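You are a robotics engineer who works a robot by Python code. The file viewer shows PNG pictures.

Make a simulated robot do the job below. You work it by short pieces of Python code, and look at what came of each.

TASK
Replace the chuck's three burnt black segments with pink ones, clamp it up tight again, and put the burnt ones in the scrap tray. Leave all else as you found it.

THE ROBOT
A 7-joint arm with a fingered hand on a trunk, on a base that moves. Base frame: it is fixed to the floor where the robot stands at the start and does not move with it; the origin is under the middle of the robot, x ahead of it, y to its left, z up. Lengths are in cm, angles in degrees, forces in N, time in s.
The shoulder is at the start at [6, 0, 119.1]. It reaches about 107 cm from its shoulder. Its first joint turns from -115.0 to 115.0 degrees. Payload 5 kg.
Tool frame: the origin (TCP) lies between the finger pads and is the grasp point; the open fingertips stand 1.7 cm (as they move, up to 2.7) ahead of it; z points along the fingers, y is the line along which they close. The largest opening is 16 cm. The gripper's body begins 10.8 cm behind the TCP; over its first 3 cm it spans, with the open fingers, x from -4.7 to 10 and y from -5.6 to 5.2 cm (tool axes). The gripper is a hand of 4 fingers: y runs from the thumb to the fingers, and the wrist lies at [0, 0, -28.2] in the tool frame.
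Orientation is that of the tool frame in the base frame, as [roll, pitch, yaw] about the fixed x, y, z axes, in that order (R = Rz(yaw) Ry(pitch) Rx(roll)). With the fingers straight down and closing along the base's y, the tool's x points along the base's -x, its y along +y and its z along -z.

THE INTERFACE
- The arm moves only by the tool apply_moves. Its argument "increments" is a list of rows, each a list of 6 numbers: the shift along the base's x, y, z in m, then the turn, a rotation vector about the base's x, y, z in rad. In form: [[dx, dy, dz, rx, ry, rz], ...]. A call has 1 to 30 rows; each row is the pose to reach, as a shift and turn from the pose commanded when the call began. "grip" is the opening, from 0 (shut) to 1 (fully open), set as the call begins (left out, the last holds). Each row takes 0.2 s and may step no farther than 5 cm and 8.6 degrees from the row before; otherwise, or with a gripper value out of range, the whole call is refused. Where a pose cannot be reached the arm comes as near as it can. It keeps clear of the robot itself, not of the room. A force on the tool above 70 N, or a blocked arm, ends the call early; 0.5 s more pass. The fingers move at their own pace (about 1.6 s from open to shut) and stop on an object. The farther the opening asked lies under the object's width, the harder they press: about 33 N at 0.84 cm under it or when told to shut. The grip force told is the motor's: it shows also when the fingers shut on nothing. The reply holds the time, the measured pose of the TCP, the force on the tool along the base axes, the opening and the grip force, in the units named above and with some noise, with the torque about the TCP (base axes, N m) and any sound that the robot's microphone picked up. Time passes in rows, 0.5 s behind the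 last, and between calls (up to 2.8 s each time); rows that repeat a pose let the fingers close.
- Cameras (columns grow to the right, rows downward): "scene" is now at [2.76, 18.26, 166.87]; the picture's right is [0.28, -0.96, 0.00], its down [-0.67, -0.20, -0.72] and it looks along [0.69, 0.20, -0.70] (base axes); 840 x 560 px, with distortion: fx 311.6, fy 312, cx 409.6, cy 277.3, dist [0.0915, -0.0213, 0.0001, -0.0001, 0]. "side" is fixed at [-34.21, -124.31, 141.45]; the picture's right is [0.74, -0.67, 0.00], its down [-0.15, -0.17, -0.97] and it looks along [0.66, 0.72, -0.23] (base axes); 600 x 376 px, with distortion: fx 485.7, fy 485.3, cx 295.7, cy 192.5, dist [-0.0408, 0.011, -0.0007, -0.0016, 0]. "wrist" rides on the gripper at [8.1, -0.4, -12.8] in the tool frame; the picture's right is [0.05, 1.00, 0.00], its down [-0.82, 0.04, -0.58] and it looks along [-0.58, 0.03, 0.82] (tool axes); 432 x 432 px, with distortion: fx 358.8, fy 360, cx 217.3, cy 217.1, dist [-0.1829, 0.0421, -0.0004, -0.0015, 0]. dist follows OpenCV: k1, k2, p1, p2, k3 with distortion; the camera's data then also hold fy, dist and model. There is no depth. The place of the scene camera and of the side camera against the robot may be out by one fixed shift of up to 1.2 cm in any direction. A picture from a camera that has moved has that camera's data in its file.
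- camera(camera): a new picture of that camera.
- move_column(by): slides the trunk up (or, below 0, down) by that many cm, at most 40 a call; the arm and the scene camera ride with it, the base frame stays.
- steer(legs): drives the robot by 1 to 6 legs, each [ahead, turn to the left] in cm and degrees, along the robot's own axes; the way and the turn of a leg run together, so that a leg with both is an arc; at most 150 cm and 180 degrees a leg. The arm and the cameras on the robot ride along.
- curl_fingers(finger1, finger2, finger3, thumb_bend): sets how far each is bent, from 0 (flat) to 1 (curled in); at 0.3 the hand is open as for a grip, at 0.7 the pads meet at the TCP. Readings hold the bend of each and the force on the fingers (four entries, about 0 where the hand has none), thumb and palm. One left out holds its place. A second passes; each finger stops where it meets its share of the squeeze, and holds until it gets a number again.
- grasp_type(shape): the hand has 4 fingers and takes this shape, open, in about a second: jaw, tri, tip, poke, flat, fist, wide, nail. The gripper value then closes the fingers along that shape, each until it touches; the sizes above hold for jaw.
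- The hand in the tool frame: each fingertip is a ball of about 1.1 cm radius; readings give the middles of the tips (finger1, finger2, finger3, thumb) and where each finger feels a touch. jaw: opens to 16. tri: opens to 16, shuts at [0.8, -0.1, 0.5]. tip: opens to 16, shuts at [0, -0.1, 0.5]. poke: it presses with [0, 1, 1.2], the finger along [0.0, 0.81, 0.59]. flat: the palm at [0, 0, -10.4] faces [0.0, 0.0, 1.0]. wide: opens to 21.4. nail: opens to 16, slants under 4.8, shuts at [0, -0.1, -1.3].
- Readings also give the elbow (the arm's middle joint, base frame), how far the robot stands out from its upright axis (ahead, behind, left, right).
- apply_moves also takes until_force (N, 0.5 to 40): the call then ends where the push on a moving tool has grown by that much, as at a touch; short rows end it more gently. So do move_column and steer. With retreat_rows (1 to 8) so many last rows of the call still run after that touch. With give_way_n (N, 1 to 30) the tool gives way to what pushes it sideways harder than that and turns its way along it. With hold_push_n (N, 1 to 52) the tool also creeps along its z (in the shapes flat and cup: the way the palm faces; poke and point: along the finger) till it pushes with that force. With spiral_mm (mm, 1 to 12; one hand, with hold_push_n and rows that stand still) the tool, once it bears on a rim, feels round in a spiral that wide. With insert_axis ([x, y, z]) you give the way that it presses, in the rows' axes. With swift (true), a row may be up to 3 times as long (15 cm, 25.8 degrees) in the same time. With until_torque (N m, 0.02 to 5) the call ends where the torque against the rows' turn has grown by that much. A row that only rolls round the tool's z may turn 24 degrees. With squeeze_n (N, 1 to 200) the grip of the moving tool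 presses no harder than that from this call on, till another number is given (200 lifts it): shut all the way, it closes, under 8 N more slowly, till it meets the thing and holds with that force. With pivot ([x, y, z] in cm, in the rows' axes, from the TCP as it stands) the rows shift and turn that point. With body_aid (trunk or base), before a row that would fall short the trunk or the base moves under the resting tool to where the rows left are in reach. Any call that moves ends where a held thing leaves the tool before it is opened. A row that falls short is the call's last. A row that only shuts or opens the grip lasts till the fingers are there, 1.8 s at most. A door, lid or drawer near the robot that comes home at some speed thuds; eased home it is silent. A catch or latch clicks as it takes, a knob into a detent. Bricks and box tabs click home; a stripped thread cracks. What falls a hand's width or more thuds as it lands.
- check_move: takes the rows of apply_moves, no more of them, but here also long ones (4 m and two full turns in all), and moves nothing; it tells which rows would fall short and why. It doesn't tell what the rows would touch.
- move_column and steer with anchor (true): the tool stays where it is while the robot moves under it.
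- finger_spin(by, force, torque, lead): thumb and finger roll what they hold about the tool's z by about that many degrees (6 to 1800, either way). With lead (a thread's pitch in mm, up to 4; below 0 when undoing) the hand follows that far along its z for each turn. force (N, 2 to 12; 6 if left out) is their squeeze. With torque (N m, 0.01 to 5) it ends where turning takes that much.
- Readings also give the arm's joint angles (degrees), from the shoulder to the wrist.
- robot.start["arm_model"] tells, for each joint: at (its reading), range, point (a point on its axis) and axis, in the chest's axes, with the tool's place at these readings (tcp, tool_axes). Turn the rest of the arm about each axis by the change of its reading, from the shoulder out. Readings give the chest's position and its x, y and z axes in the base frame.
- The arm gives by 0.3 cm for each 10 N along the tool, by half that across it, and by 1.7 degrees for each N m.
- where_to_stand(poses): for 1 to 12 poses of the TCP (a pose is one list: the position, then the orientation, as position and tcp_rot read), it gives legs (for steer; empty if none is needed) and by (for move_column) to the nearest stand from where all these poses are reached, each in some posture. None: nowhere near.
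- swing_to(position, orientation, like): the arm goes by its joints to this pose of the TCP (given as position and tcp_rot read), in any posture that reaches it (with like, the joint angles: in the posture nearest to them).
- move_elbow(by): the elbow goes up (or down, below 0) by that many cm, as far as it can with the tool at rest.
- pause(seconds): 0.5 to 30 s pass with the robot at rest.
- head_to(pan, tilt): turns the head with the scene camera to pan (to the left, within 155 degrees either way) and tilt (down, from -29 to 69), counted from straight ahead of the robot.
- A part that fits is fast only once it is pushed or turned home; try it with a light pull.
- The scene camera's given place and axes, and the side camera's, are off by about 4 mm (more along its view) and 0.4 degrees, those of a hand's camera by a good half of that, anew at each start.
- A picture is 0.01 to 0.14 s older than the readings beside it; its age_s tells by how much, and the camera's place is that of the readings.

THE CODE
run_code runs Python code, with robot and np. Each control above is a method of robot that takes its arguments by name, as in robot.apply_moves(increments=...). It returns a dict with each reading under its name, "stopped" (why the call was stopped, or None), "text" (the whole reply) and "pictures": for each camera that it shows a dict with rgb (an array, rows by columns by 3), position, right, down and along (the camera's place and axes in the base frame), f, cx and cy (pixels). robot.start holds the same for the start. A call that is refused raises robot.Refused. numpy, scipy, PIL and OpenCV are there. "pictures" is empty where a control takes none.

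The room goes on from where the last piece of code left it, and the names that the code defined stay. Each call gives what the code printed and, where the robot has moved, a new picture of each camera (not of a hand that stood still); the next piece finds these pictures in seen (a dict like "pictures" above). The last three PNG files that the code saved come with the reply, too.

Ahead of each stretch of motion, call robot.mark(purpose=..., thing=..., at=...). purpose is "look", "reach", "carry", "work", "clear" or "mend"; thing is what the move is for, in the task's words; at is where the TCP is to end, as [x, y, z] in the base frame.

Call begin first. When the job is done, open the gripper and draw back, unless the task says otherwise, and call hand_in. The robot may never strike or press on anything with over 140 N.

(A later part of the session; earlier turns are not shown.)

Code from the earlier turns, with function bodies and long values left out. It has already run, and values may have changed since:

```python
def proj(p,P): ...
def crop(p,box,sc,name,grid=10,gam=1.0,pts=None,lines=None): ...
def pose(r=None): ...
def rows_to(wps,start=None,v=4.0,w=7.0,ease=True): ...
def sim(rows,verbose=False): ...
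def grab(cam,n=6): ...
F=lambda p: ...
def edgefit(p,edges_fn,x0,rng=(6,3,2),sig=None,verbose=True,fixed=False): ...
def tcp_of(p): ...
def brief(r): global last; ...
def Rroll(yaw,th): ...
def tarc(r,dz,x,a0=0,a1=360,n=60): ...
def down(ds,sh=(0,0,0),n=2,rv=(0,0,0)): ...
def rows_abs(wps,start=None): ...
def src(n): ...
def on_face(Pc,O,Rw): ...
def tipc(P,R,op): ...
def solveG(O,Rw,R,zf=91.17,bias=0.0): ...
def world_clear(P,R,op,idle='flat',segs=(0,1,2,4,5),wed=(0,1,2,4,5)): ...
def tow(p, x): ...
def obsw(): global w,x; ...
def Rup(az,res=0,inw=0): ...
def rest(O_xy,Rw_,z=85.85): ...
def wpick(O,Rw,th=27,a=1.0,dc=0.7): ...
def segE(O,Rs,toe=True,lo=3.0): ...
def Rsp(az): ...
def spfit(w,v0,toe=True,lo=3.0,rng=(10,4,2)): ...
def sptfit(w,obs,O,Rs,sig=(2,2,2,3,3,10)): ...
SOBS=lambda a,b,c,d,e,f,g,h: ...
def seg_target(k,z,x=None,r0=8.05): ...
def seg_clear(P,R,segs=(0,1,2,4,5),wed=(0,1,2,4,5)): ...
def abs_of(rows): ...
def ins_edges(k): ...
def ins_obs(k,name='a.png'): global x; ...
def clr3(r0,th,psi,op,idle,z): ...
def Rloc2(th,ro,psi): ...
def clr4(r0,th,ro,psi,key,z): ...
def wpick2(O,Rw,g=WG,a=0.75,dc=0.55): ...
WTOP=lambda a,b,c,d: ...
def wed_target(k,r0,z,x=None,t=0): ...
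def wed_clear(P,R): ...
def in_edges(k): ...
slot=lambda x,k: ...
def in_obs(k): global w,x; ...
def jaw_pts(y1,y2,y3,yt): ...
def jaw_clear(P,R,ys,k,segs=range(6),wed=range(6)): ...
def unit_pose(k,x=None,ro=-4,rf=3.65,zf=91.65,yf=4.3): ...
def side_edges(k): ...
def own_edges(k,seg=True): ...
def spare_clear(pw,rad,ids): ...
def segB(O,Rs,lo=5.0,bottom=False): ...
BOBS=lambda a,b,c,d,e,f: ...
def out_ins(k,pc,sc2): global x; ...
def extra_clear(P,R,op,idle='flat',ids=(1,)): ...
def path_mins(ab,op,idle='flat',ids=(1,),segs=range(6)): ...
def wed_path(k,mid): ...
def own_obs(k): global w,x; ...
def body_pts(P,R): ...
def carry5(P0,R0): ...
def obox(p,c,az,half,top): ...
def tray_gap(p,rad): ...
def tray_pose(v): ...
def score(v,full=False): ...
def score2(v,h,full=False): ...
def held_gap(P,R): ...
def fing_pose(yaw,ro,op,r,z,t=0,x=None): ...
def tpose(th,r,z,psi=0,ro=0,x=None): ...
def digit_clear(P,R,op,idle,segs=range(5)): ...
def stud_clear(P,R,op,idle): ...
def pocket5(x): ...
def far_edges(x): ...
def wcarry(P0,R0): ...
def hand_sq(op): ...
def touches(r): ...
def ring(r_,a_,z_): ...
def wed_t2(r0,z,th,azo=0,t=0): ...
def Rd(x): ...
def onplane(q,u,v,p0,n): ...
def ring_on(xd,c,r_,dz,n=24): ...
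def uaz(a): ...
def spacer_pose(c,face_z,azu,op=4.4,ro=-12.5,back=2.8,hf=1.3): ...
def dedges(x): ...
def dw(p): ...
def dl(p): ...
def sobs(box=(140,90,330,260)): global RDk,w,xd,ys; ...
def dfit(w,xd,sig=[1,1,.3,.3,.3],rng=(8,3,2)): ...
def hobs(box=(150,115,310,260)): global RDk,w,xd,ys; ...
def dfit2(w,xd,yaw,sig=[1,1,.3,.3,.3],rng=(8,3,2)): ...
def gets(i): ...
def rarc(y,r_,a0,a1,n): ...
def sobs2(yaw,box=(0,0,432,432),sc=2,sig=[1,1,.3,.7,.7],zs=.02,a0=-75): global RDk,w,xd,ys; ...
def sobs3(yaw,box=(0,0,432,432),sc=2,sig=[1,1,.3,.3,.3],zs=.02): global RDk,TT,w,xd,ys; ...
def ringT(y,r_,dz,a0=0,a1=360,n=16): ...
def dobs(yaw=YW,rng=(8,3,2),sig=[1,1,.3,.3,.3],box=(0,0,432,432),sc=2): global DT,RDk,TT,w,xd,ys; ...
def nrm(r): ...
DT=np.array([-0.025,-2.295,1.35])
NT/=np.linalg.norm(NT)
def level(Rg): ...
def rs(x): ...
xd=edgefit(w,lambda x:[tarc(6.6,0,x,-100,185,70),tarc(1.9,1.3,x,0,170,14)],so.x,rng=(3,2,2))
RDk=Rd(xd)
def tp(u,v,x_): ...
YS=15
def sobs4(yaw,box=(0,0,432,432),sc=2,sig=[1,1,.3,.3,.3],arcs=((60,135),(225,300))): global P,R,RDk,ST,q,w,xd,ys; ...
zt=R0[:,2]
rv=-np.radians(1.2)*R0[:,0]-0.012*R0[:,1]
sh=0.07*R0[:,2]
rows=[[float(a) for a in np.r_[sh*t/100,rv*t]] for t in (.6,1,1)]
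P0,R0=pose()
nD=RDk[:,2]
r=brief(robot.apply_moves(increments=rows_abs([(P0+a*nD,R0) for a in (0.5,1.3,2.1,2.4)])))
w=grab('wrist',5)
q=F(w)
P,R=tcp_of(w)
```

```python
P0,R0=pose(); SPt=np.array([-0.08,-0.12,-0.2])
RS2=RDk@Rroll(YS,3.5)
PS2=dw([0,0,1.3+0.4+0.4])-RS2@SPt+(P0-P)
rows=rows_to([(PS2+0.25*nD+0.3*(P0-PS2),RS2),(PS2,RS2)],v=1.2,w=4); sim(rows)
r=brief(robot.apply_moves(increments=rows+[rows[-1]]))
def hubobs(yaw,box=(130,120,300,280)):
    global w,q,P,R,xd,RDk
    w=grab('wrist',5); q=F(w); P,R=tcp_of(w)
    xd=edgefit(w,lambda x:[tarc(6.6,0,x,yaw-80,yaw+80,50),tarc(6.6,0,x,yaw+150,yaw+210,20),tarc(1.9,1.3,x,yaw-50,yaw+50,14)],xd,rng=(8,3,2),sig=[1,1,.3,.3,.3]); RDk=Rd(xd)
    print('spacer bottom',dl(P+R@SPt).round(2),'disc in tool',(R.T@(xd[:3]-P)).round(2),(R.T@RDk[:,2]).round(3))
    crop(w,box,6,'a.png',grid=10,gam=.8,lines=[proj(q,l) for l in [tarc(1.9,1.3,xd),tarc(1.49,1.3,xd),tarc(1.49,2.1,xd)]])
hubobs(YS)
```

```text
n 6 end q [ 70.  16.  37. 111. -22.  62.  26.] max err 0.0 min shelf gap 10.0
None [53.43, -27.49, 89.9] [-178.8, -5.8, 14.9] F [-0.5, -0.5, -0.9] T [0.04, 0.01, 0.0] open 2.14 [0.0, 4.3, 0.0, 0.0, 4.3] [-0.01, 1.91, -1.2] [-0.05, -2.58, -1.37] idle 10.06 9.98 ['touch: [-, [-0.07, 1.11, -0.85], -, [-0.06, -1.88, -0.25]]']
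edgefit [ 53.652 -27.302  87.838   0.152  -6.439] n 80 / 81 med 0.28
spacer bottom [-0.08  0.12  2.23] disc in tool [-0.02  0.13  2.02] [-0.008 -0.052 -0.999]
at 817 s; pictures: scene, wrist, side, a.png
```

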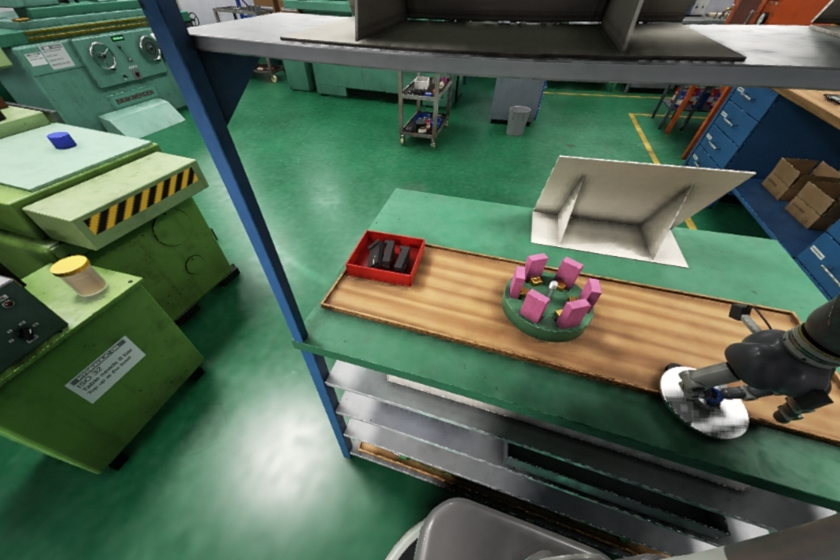

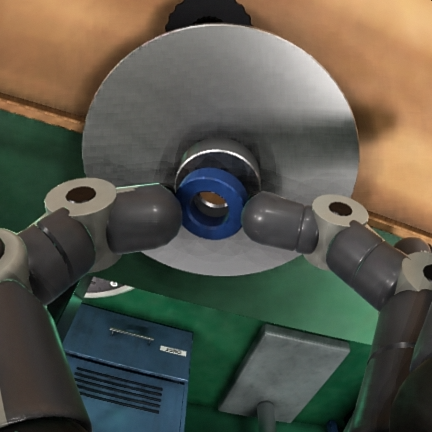

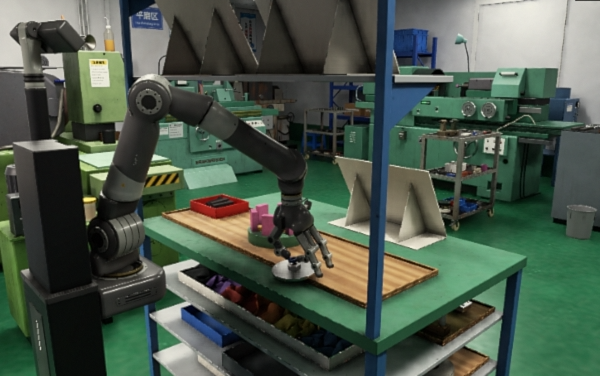

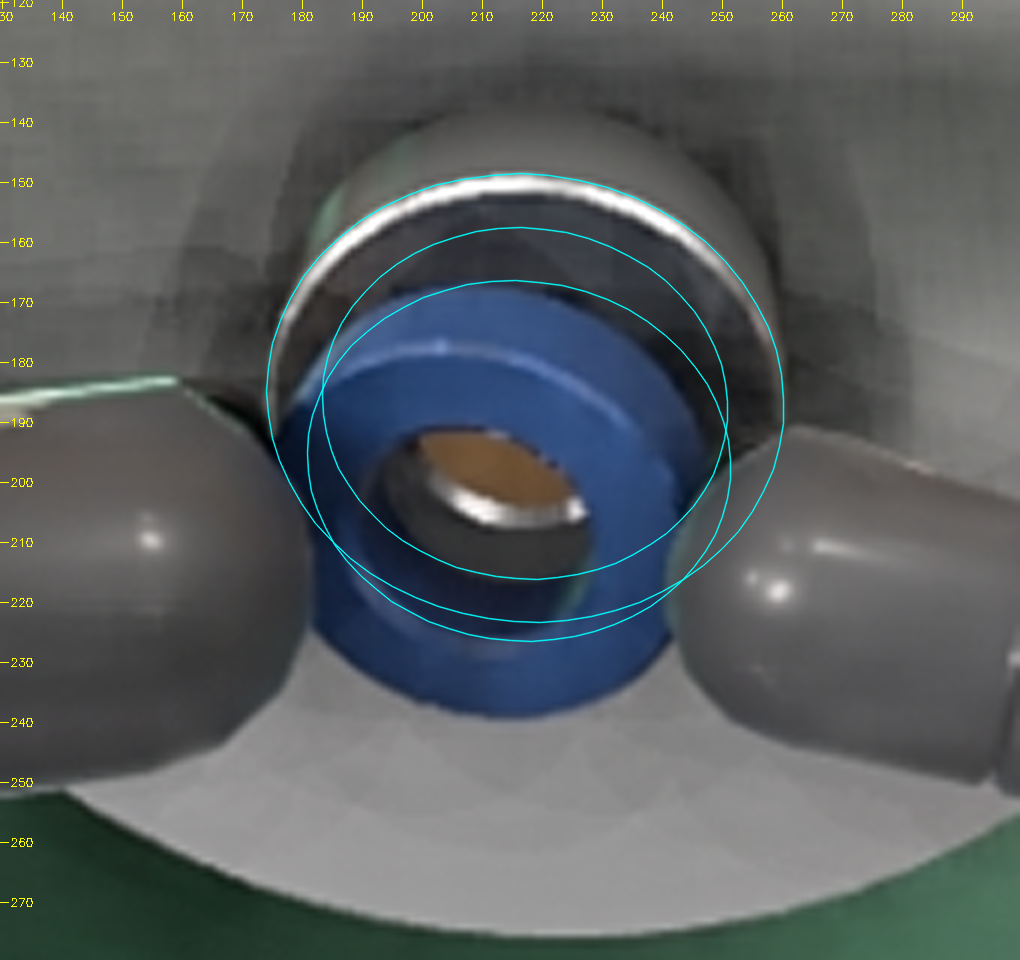

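```python
P0,R0=pose(); nD=RDk[:,2]; sh=RDk@np.array([0.08,-0.13,0])
rows=[[float(a) for a in np.r_[(sh*min(1,(i+1)/2)-nD*d)/100,0,0,0]] for i,d in enumerate([0.1,0.22,0.35,0.46,0.55,0.63,0.7])]
r=brief(robot.apply_moves(increments=rows,until_force=2.0))
hubobs(YS)
L=dl(P+R@SPt)
if np.hypot(*L[:2])<0.1 and L[2]<1.78:
    r=brief(robot.apply_moves(increments=down([0]*4),grip=0.29))
    hubobs(YS)
    yy=edgefit(w,lambda y:[ring_on(xd,y,1.49,2.1),ring_on(xd,y,0.84,2.1,14)],[0,0],rng=(5,2,2)); ys=np.r_[yy,2.1]
```

```text
stopped in row 7: the force on the tool changed by as much as was asked; the commanded pose now lies on the row's line, as far along as the tool got [53.52, -27.77, 89.27] [-178.8, -5.8, 14.9] F [-0.2, -1.4, 0.8] T [0.01, 0.0, -0.03] open 2.16 [0.1, 4.4, 0.0, 0.1, 5.0] [-0.01, 1.91, -1.2] [-0.05, -2.58, -1.37] idle 10.06 9.98 ['touch: [-, [-0.14, 1.1, -0.86], -, [0.07, -1.8, -0.3]]']
edgefit [ 53.711 -27.291  87.787   0.005  -6.587] n 80 / 81 med 0.23
spacer bottom [-0.08 -0.07  1.68] disc in tool [ 0.03 -0.08  1.47] [-0.008 -0.052 -0.999]
at 820 s; pictures: scene, wrist, side, a.png
```

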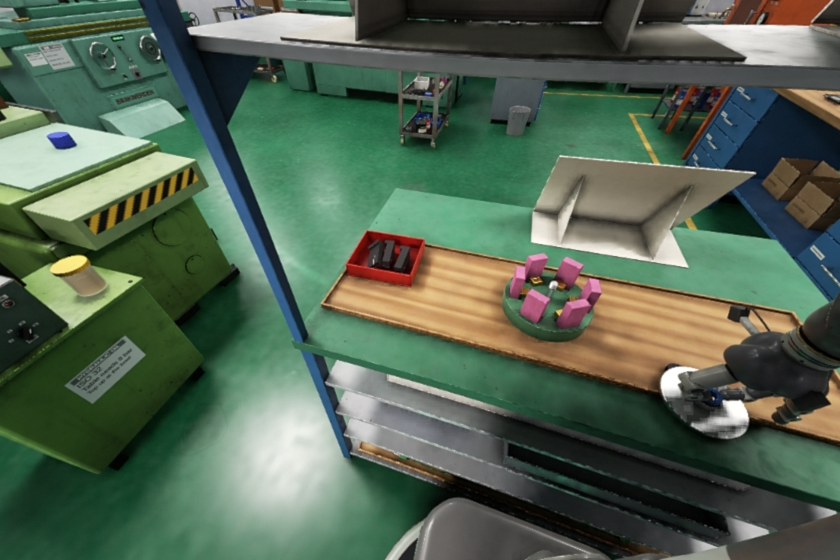

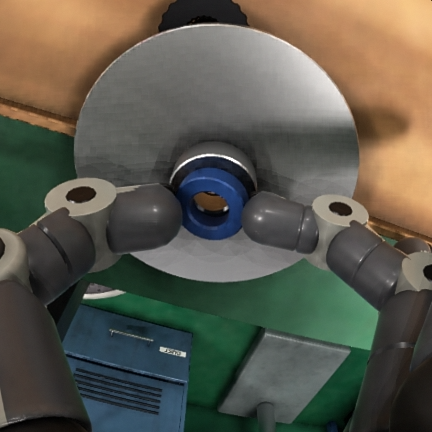

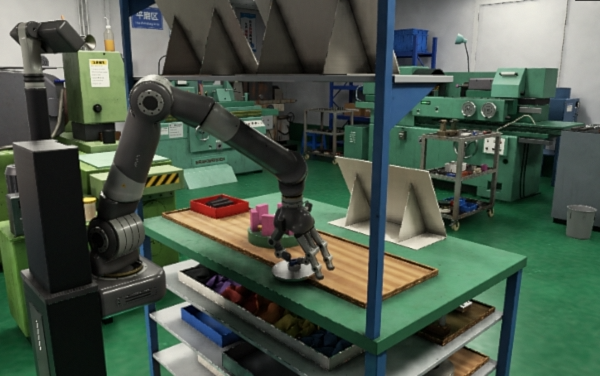

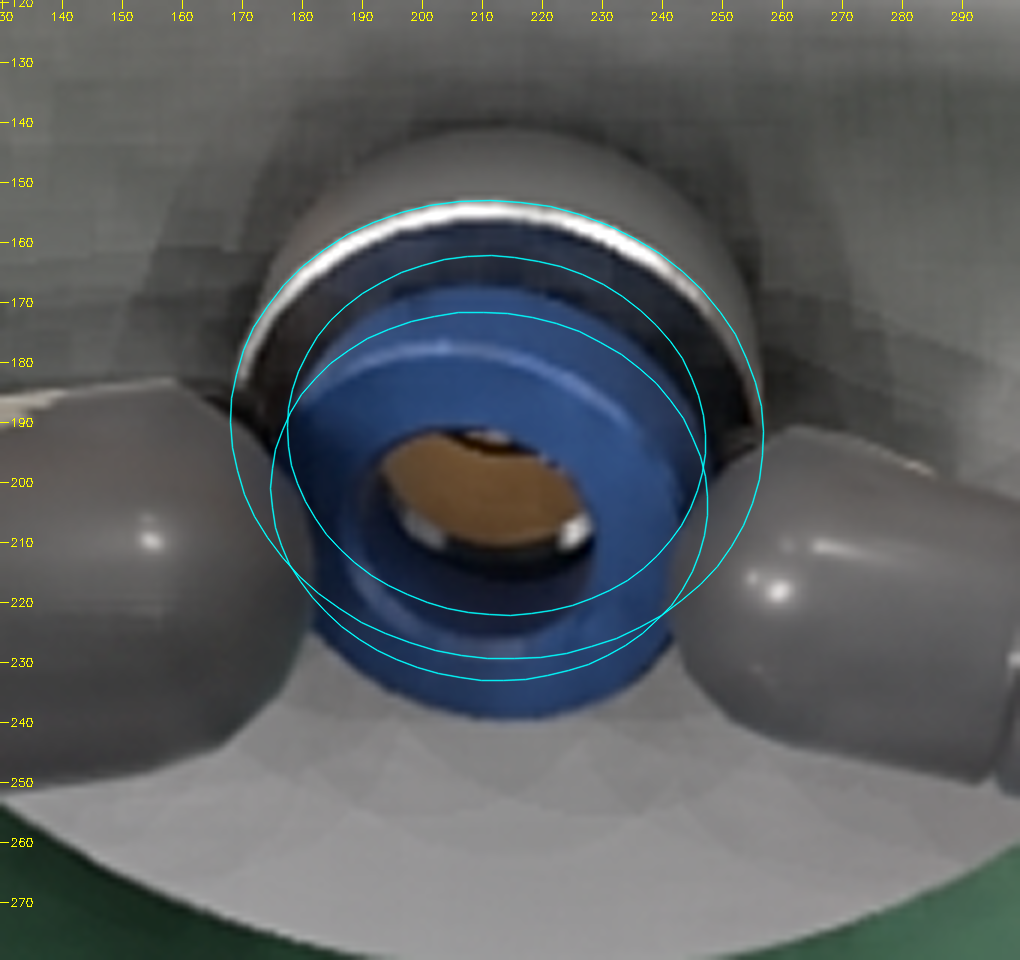

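```python
P0,R0=pose(); sh=0.14*R0[:,0]
r=brief(robot.apply_moves(increments=rows_abs([(P0+0.4*sh+0.08*nD,R0),(P0+sh+0.05*nD,R0),(P0+sh-0.04*nD,R0),(P0+sh-0.08*nD,R0)])))
r=brief(robot.apply_moves(increments=down([0]*4),grip=0.29)); print(r['fingertips'])
hubobs(YS)
yy=edgefit(w,lambda y:[ring_on(xd,y,1.49,2.1),ring_on(xd,y,0.84,2.1,14)],[0,0],rng=(5,2,2)); ys=np.r_[yy,2.1]
```

```text
None [53.83, -27.67, 89.39] [-178.8, -5.8, 14.9] F [0.1, 0.1, 2.2] T [0.07, 0.03, 0.04] open 2.17 [0.0, 5.0, 0.1, 0.0, 5.7] [-0.04, 2.05, -1.22] [-0.05, -2.58, -1.37] idle 10.06 9.98 ['touch: [-, [-0.06, 1.11, -0.91], -, [0.01, -1.65, -0.37]]']
None [53.86, -27.67, 89.33] [-178.8, -5.8, 14.9] F [-0.06, -0.16, 0.59] T [-0.01, 0.01, -0.03] open 4.77 [0.0, 0.0, 0.1, 0.0, 0.0] [0.03, 3.37, -1.23] [0.02, -3.59, -1.42] idle 12.38 12.44 []
[[3.01, 12.38, -1.47], [0.03, 3.37, -1.23], [-3.05, 12.44, -1.55], [0.02, -3.59, -1.42]]
edgefit [ 53.544 -27.369  87.808   0.178  -7.029] n 79 / 81 med 0.24
spacer bottom [ 0.13 -0.02  1.54] disc in tool [-0.17 -0.09  1.34] [-0.018 -0.054 -0.998]
edgefit [0.055 0.105] n 33 / 36 med 0.41
at 822 s; pictures: scene, wrist, side, a.png
```

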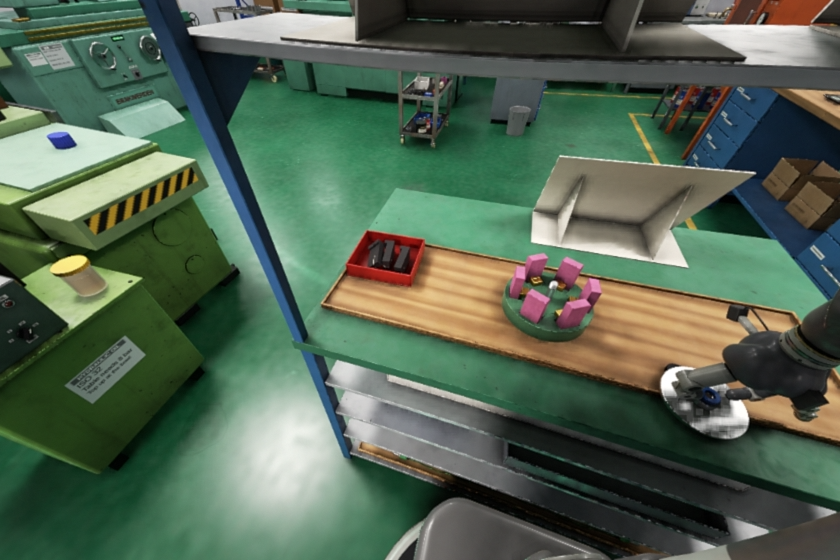

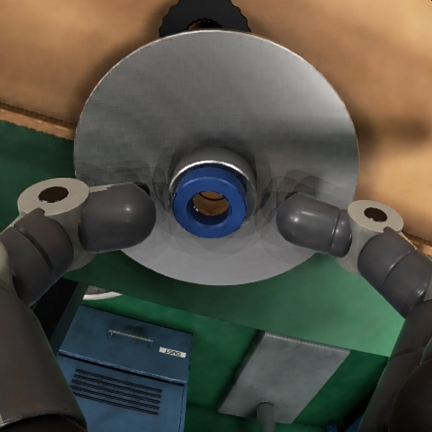

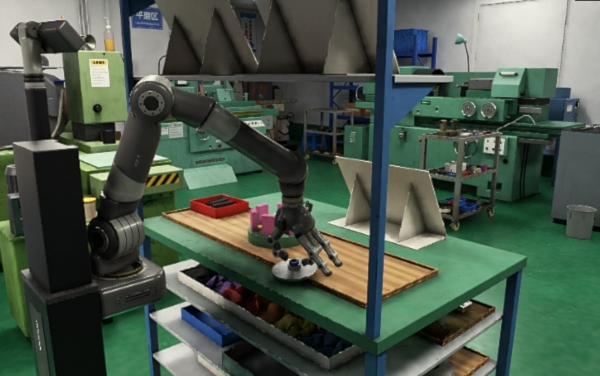

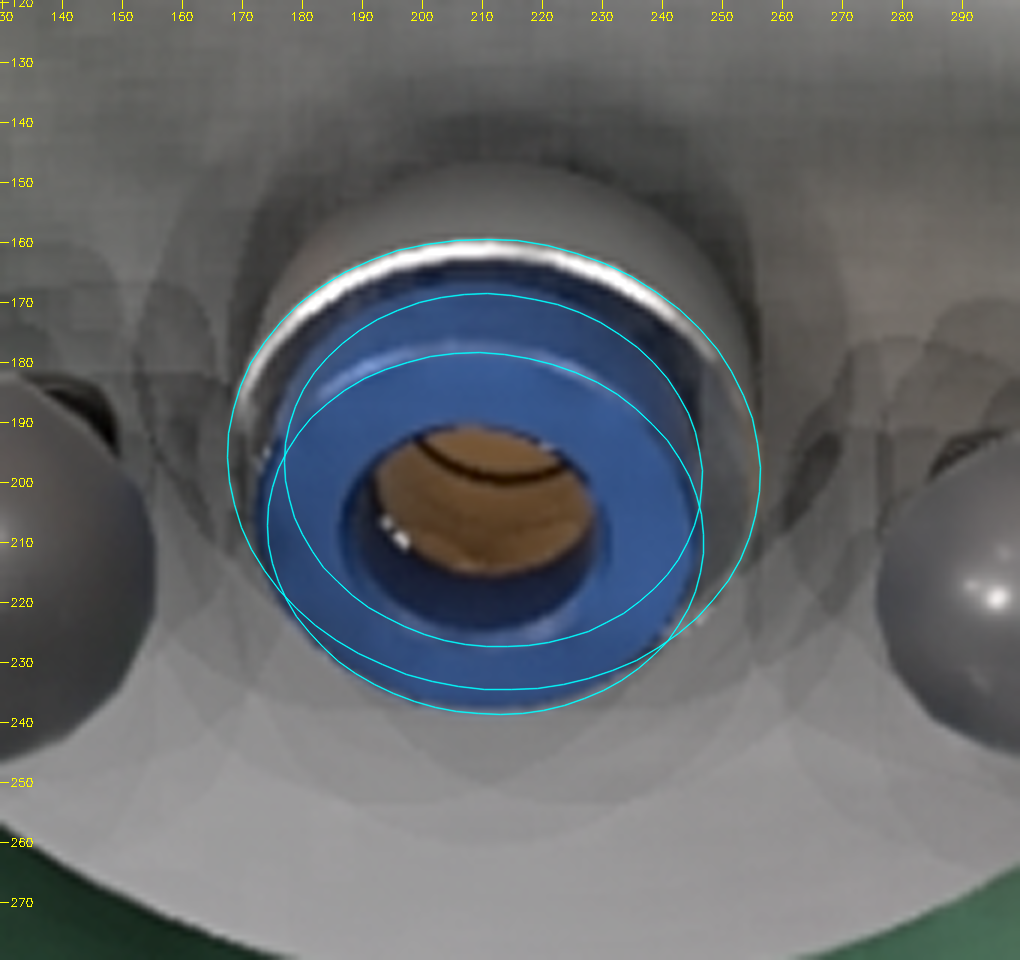

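```python
P0,R0=pose(); nD=RDk[:,2]
robot.mark(purpose='reach',thing="clamp disc (nail pinch on its hub)",at=[float(a) for a in xd[:3]-0.15*nD])
rv=-np.radians(2.7)*R0[:,0]+0.008*R0[:,1]
sh=R0@np.array([-0.16,-0.10,0])
rows=[[float(a) for a in np.r_[(sh*min(1,(i+1)/2)-nD*d)/100,rv*min(1,(i+1)/3)]] for i,d in enumerate([0.3,0.7,1.05,1.28,1.42,1.54,1.66,1.78,1.9])]
r=brief(robot.apply_moves(increments=rows,until_force=6.0,squeeze_n=200))
hubobs(YS,(110,120,320,280))
```

```text
None [53.94, -27.55, 87.51] [178.6, -6.3, 15.2] F [0.5, -1.1, 3.2] T [-0.08, -0.03, 0.02] open 4.81 [0.0, 2.6, 0.1, 0.0, 0.0] [0.0, 3.27, -1.23] [0.02, -3.59, -1.42] idle 12.38 12.44 ['touch: [-, [0.03, 2.63, -0.28], -, -]']
edgefit [ 53.409 -27.37   87.892  -0.003  -6.943] n 79 / 81 med 0.28
spacer bottom [-0.03  0.01 -0.2 ] disc in tool [-0.06 -0.1  -0.4 ] [-0.008 -0.007 -1.   ]
at 825 s; pictures: scene, wrist, side, a.png
```

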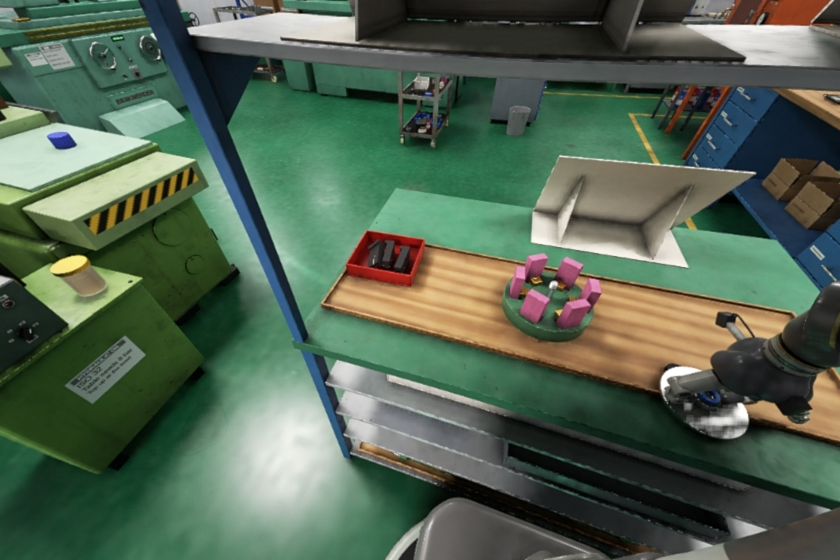

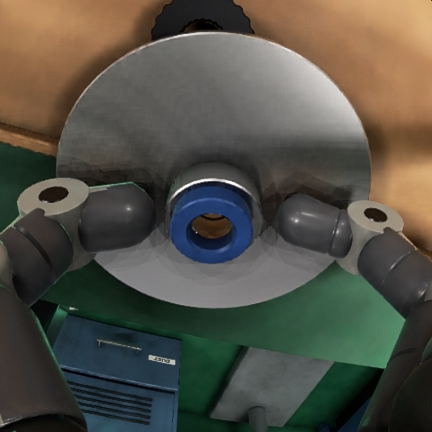

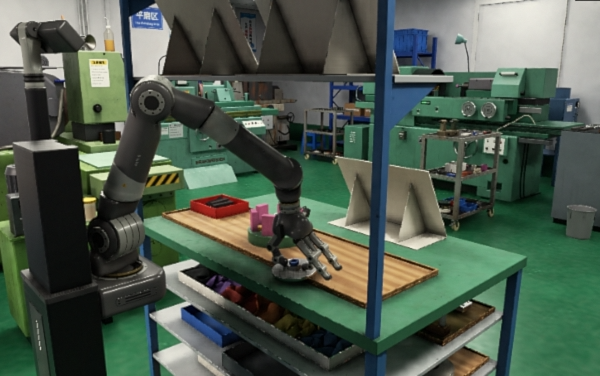

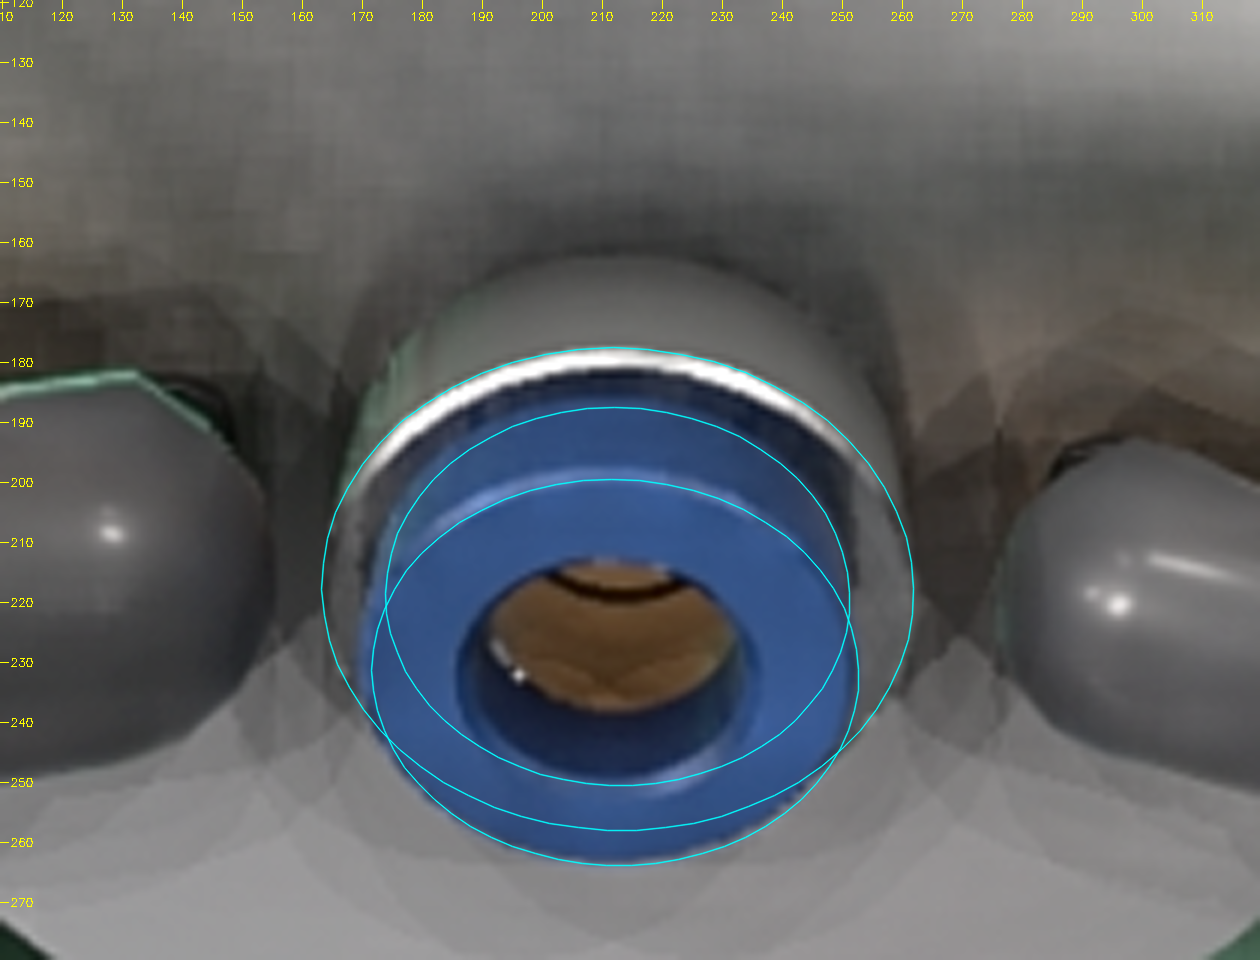

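```python
P0,R0=pose()
rv=-np.radians(2.2)*R0[:,0]; sh=R0@np.array([-0.03,0.0,0.05])
rows=[[float(a) for a in np.r_[sh*t/100,rv*t]] for t in (.4,.7,1,1)]
r=brief(robot.apply_moves(increments=rows,pivot=[float(a) for a in R0@[0,2.6,-0.2]]))
hubobs(YS,(110,120,320,280))
```

```text
None [53.93, -27.51, 87.53] [176.6, -6.6, 14.9] F [-1.1, 1.2, 9.0] T [0.13, 0.03, 0.02] open 4.69 [0.1, 2.8, 0.1, 0.0, 5.4] [0.03, 3.25, -1.1] [0.02, -3.59, -1.42] idle 12.38 12.44 ['touch: [-, [-0.25, 2.72, -0.01], -, [-0.03, -3.57, -0.21]]']
edgefit [ 53.524 -27.364  87.927   0.001  -6.905] n 78 / 81 med 0.31
spacer bottom [-0.03  0.05 -0.17] disc in tool [-0.06 -0.06 -0.37] [-0.003  0.026 -1.   ]
at 826 s; pictures: scene, wrist, side, a.png
```

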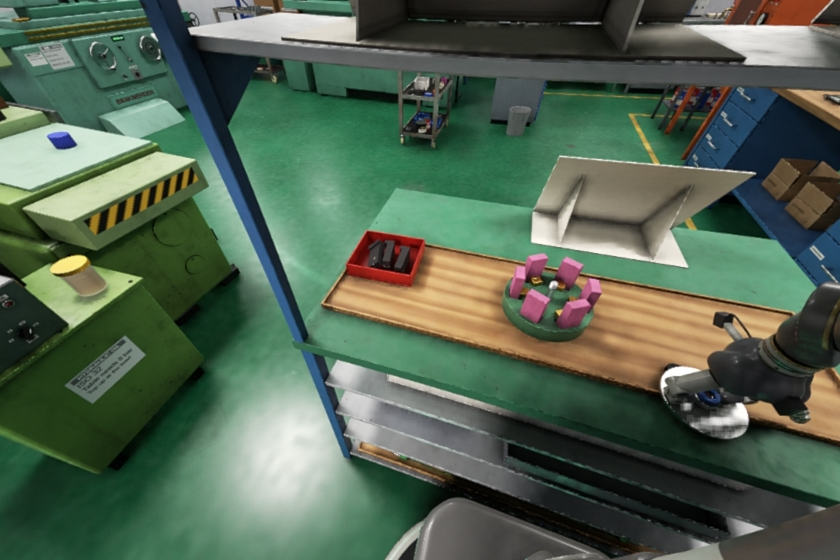

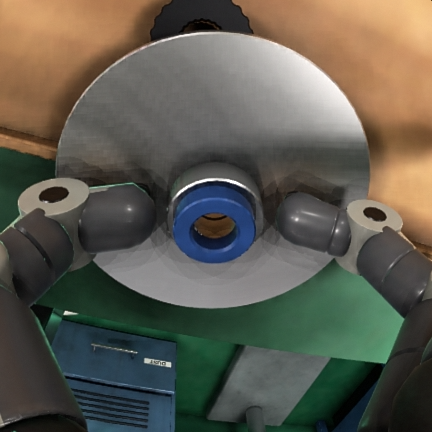

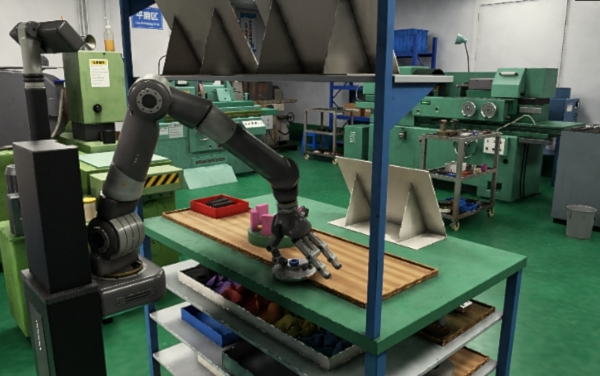

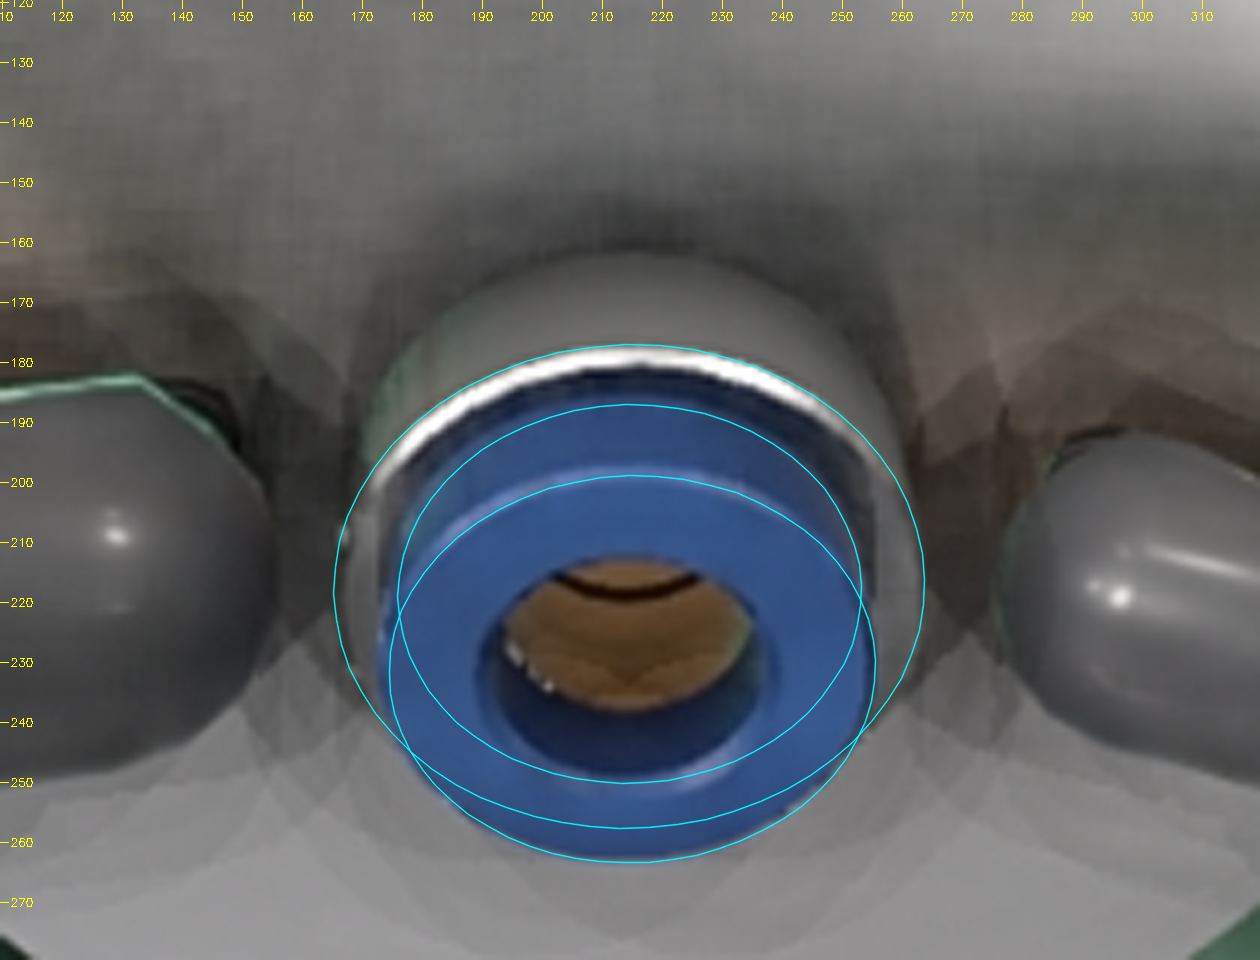

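```python
r=brief(robot.apply_moves(increments=[[0]*6]*6,grip=0.14,squeeze_n=200)); print(nrm(r),r['fingertips'],r['bend'],r['finger_force'])
hubobs(YS,(110,120,320,280))
```

```text
None [53.83, -27.6, 87.53] [176.6, -6.5, 15.0] F [-0.84, 1.14, 6.52] T [-0.06, 0.07, 0.07] open 3.11 [0.1, 28.3, 2.9, 0.0, 35.1] [-0.04, 2.49, -1.23] [0.0, -2.87, -1.51] idle 10.04 10.32 ['touch: [-, [0.05, 1.82, -1.27], [-3.15, 10.29, 0.9], [-0.02, -2.08, -0.99]]']
[array([ 0.09, -0.67, -0.04]), array([-0.02,  0.79,  0.52])] [[2.99, 10.04, 0.18], [-0.04, 2.49, -1.23], [-3.0, 10.32, 0.02], [0.0, -2.87, -1.51]] [0.22, 0.69, 0.2, 0.51] 32.9
edgefit [ 53.546 -27.425  87.764  -0.018  -6.987] n 79 / 81 med 0.31
spacer bottom [-0.05  0.04 -0.28] disc in tool [-0.05 -0.06 -0.47] [-0.004  0.027 -1.   ]
at 827 s; pictures: scene, wrist, side, a.png
```

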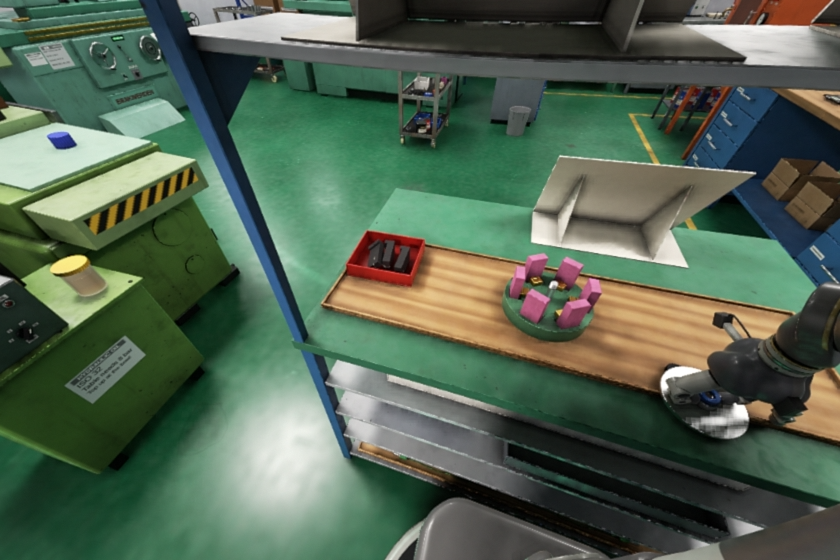

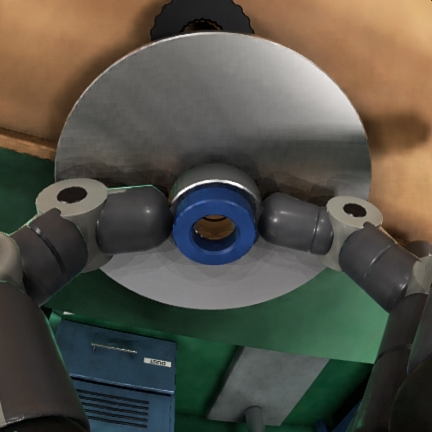

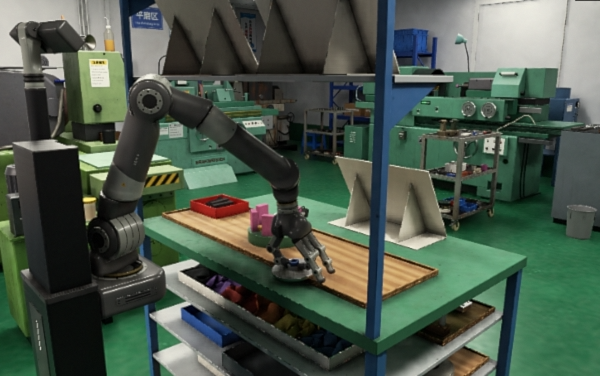

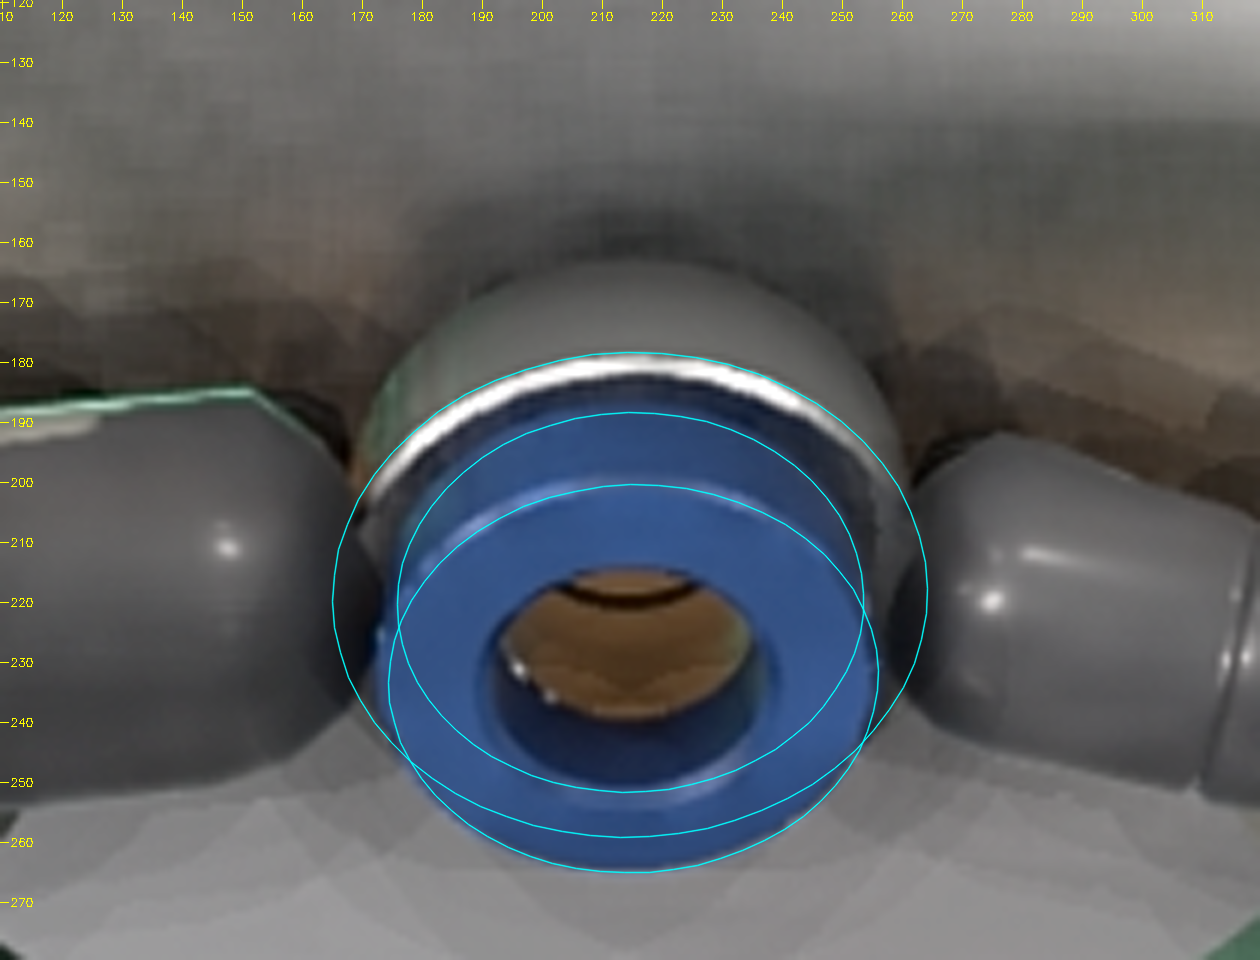

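```python
r=brief(robot.curl_fingers(finger1=0,finger3=0)); print(nrm(r),r['fingertips'],r['bend'],r['finger_force'])
hubobs(YS,(110,120,320,280))
```

```text
None [53.83, -27.58, 87.51] [176.7, -6.6, 15.0] F [-0.52, 0.81, 5.28] T [0.19, 0.01, 0.05] open 14.26 [0.0, 29.3, 0.0, 0.0, 35.1] [-0.04, 2.49, -1.23] [0.0, -2.87, -1.51] idle 12.63 12.58 ['touch: [-, [0.04, 1.83, -1.32], -, [0.04, -2.08, -1.19]]']
[array([ 0.08, -0.66, -0.09]), array([0.04, 0.79, 0.32])] [[3.0, 12.63, -1.57], [-0.04, 2.49, -1.23], [-3.03, 12.58, -1.59], [0.0, -2.87, -1.51]] [0.0, 0.69, 0.0, 0.51] 32.0
edgefit [ 53.512 -27.237  87.821   0.075  -6.868] n 79 / 81 med 0.27
spacer bottom [-0.05  0.06 -0.29] disc in tool [-0.05 -0.04 -0.49] [-0.003  0.024 -1.   ]
at 828 s; pictures: scene, wrist, side, a.png
```

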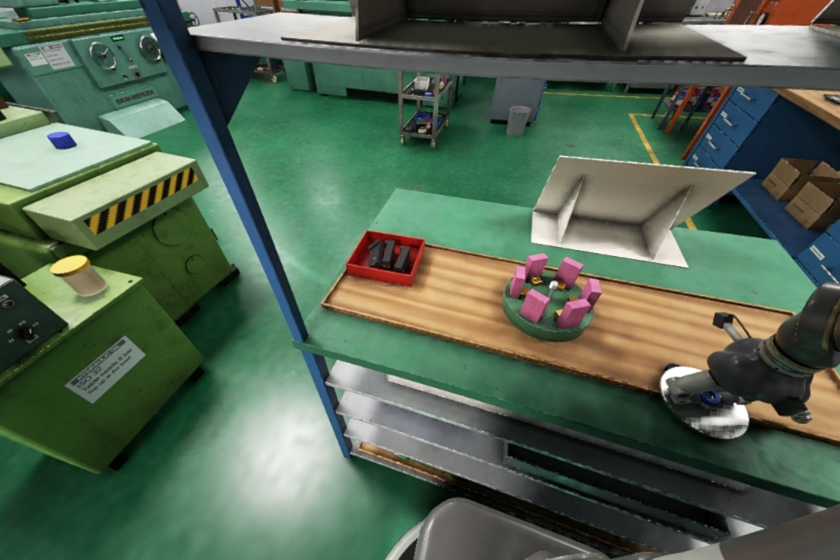

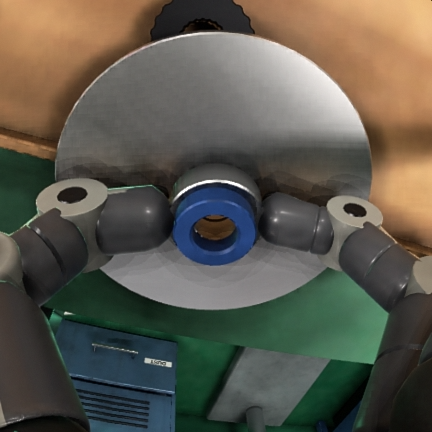

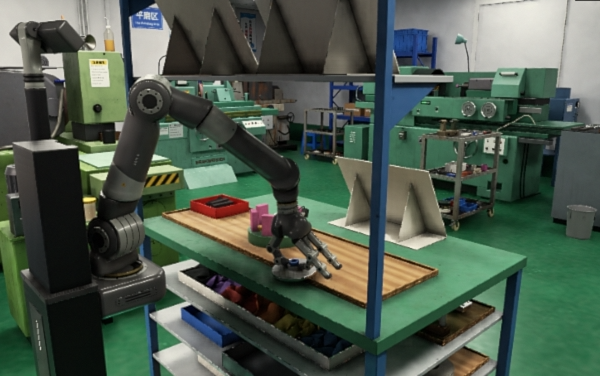

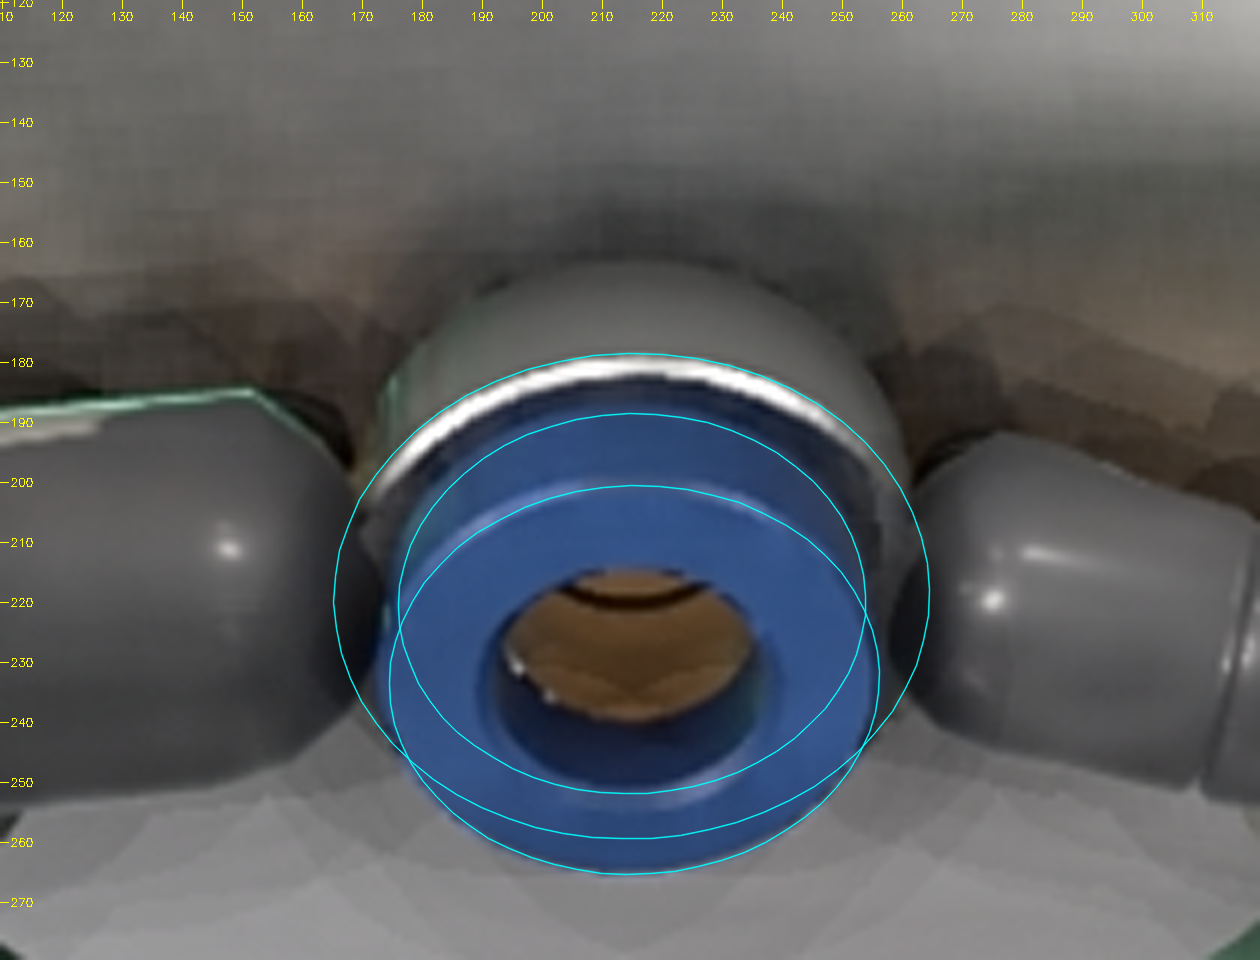

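```python
robot.mark(purpose='carry',thing='clamp disc with its spacer, onto the stud',at=[70.05,0.22,91.5])
rows=[[0,0,d/100,0,0,0] for d in (0.15,0.35,0.6,0.85,1.1,1.25,1.25,1.25)]
r=brief(robot.apply_moves(increments=rows)); print(nrm(r),r['finger_force'])
def held(yaw,box=(0,0,432,432),sc=2):
    global w,q,P,R,xd,RDk,DT,NT,ys
    w=grab('wrist',5); q=F(w); P,R=tcp_of(w)
    n=R@NT; x0=np.r_[P+R@DT,np.degrees(-n[1]),np.degrees(n[0])]
    xd=edgefit(w,lambda x:[tarc(6.6,0,x,yaw-80,yaw+80,50),tarc(6.6,0,x,yaw+140,yaw+220,26),tarc(1.9,1.3,x,yaw-50,yaw+50,14)],x0,rng=(10,4,2),sig=[1,1,1,3,3]); RDk=Rd(xd)
    DT=R.T@(xd[:3]-P); NT=R.T@RDk[:,2]
    ys=np.r_[edgefit(w,lambda y:[ring_on(xd,y,1.49,2.1),ring_on(xd,y,0.84,2.1,14)],ys[:2],rng=(5,2,2),verbose=False),2.1]
    print('disc in tool',DT.round(2),'normal in tool',NT.round(3),'world tilt',xd[3:].round(1),'spacer',ys[:2].round(2))
    crop(w,box,sc,'a.png',grid=20,gam=.8,lines=[proj(q,l) for l in [tarc(6.6,0,xd),tarc(1.9,1.3,xd),ring_on(xd,ys,1.49,2.1)]])
DT=np.array([-0.05,-0.04,-0.4]); NT=np.array([-0.003,0.024,-1.])
held(YS)
```

```text
None [53.87, -27.72, 88.53] [176.5, -6.5, 14.9] F [-0.03, 0.01, -9.51] T [0.0, 0.02, 0.0] open 14.31 [0.1, 27.3, 0.0, 0.0, 27.8] [-0.04, 2.49, -1.23] [0.0, -2.87, -1.51] idle 12.63 12.58 ['touch: [-, [0.01, 1.78, -1.19], -, [0.01, -2.03, -1.45]]']
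[array([ 0.05, -0.71,  0.04]), array([0.01, 0.84, 0.06])] 27.6
edgefit [ 53.565 -27.276  88.784  -0.767  -6.346] n 81 / 87 med 0.26
disc in tool [-0.06 -0.09 -0.32] normal in tool [ 0.009  0.017 -1.   ] world tilt [-0.8 -6.3] spacer [0.03 0.02]
at 830 s; pictures: scene, wrist, side, a.png
```

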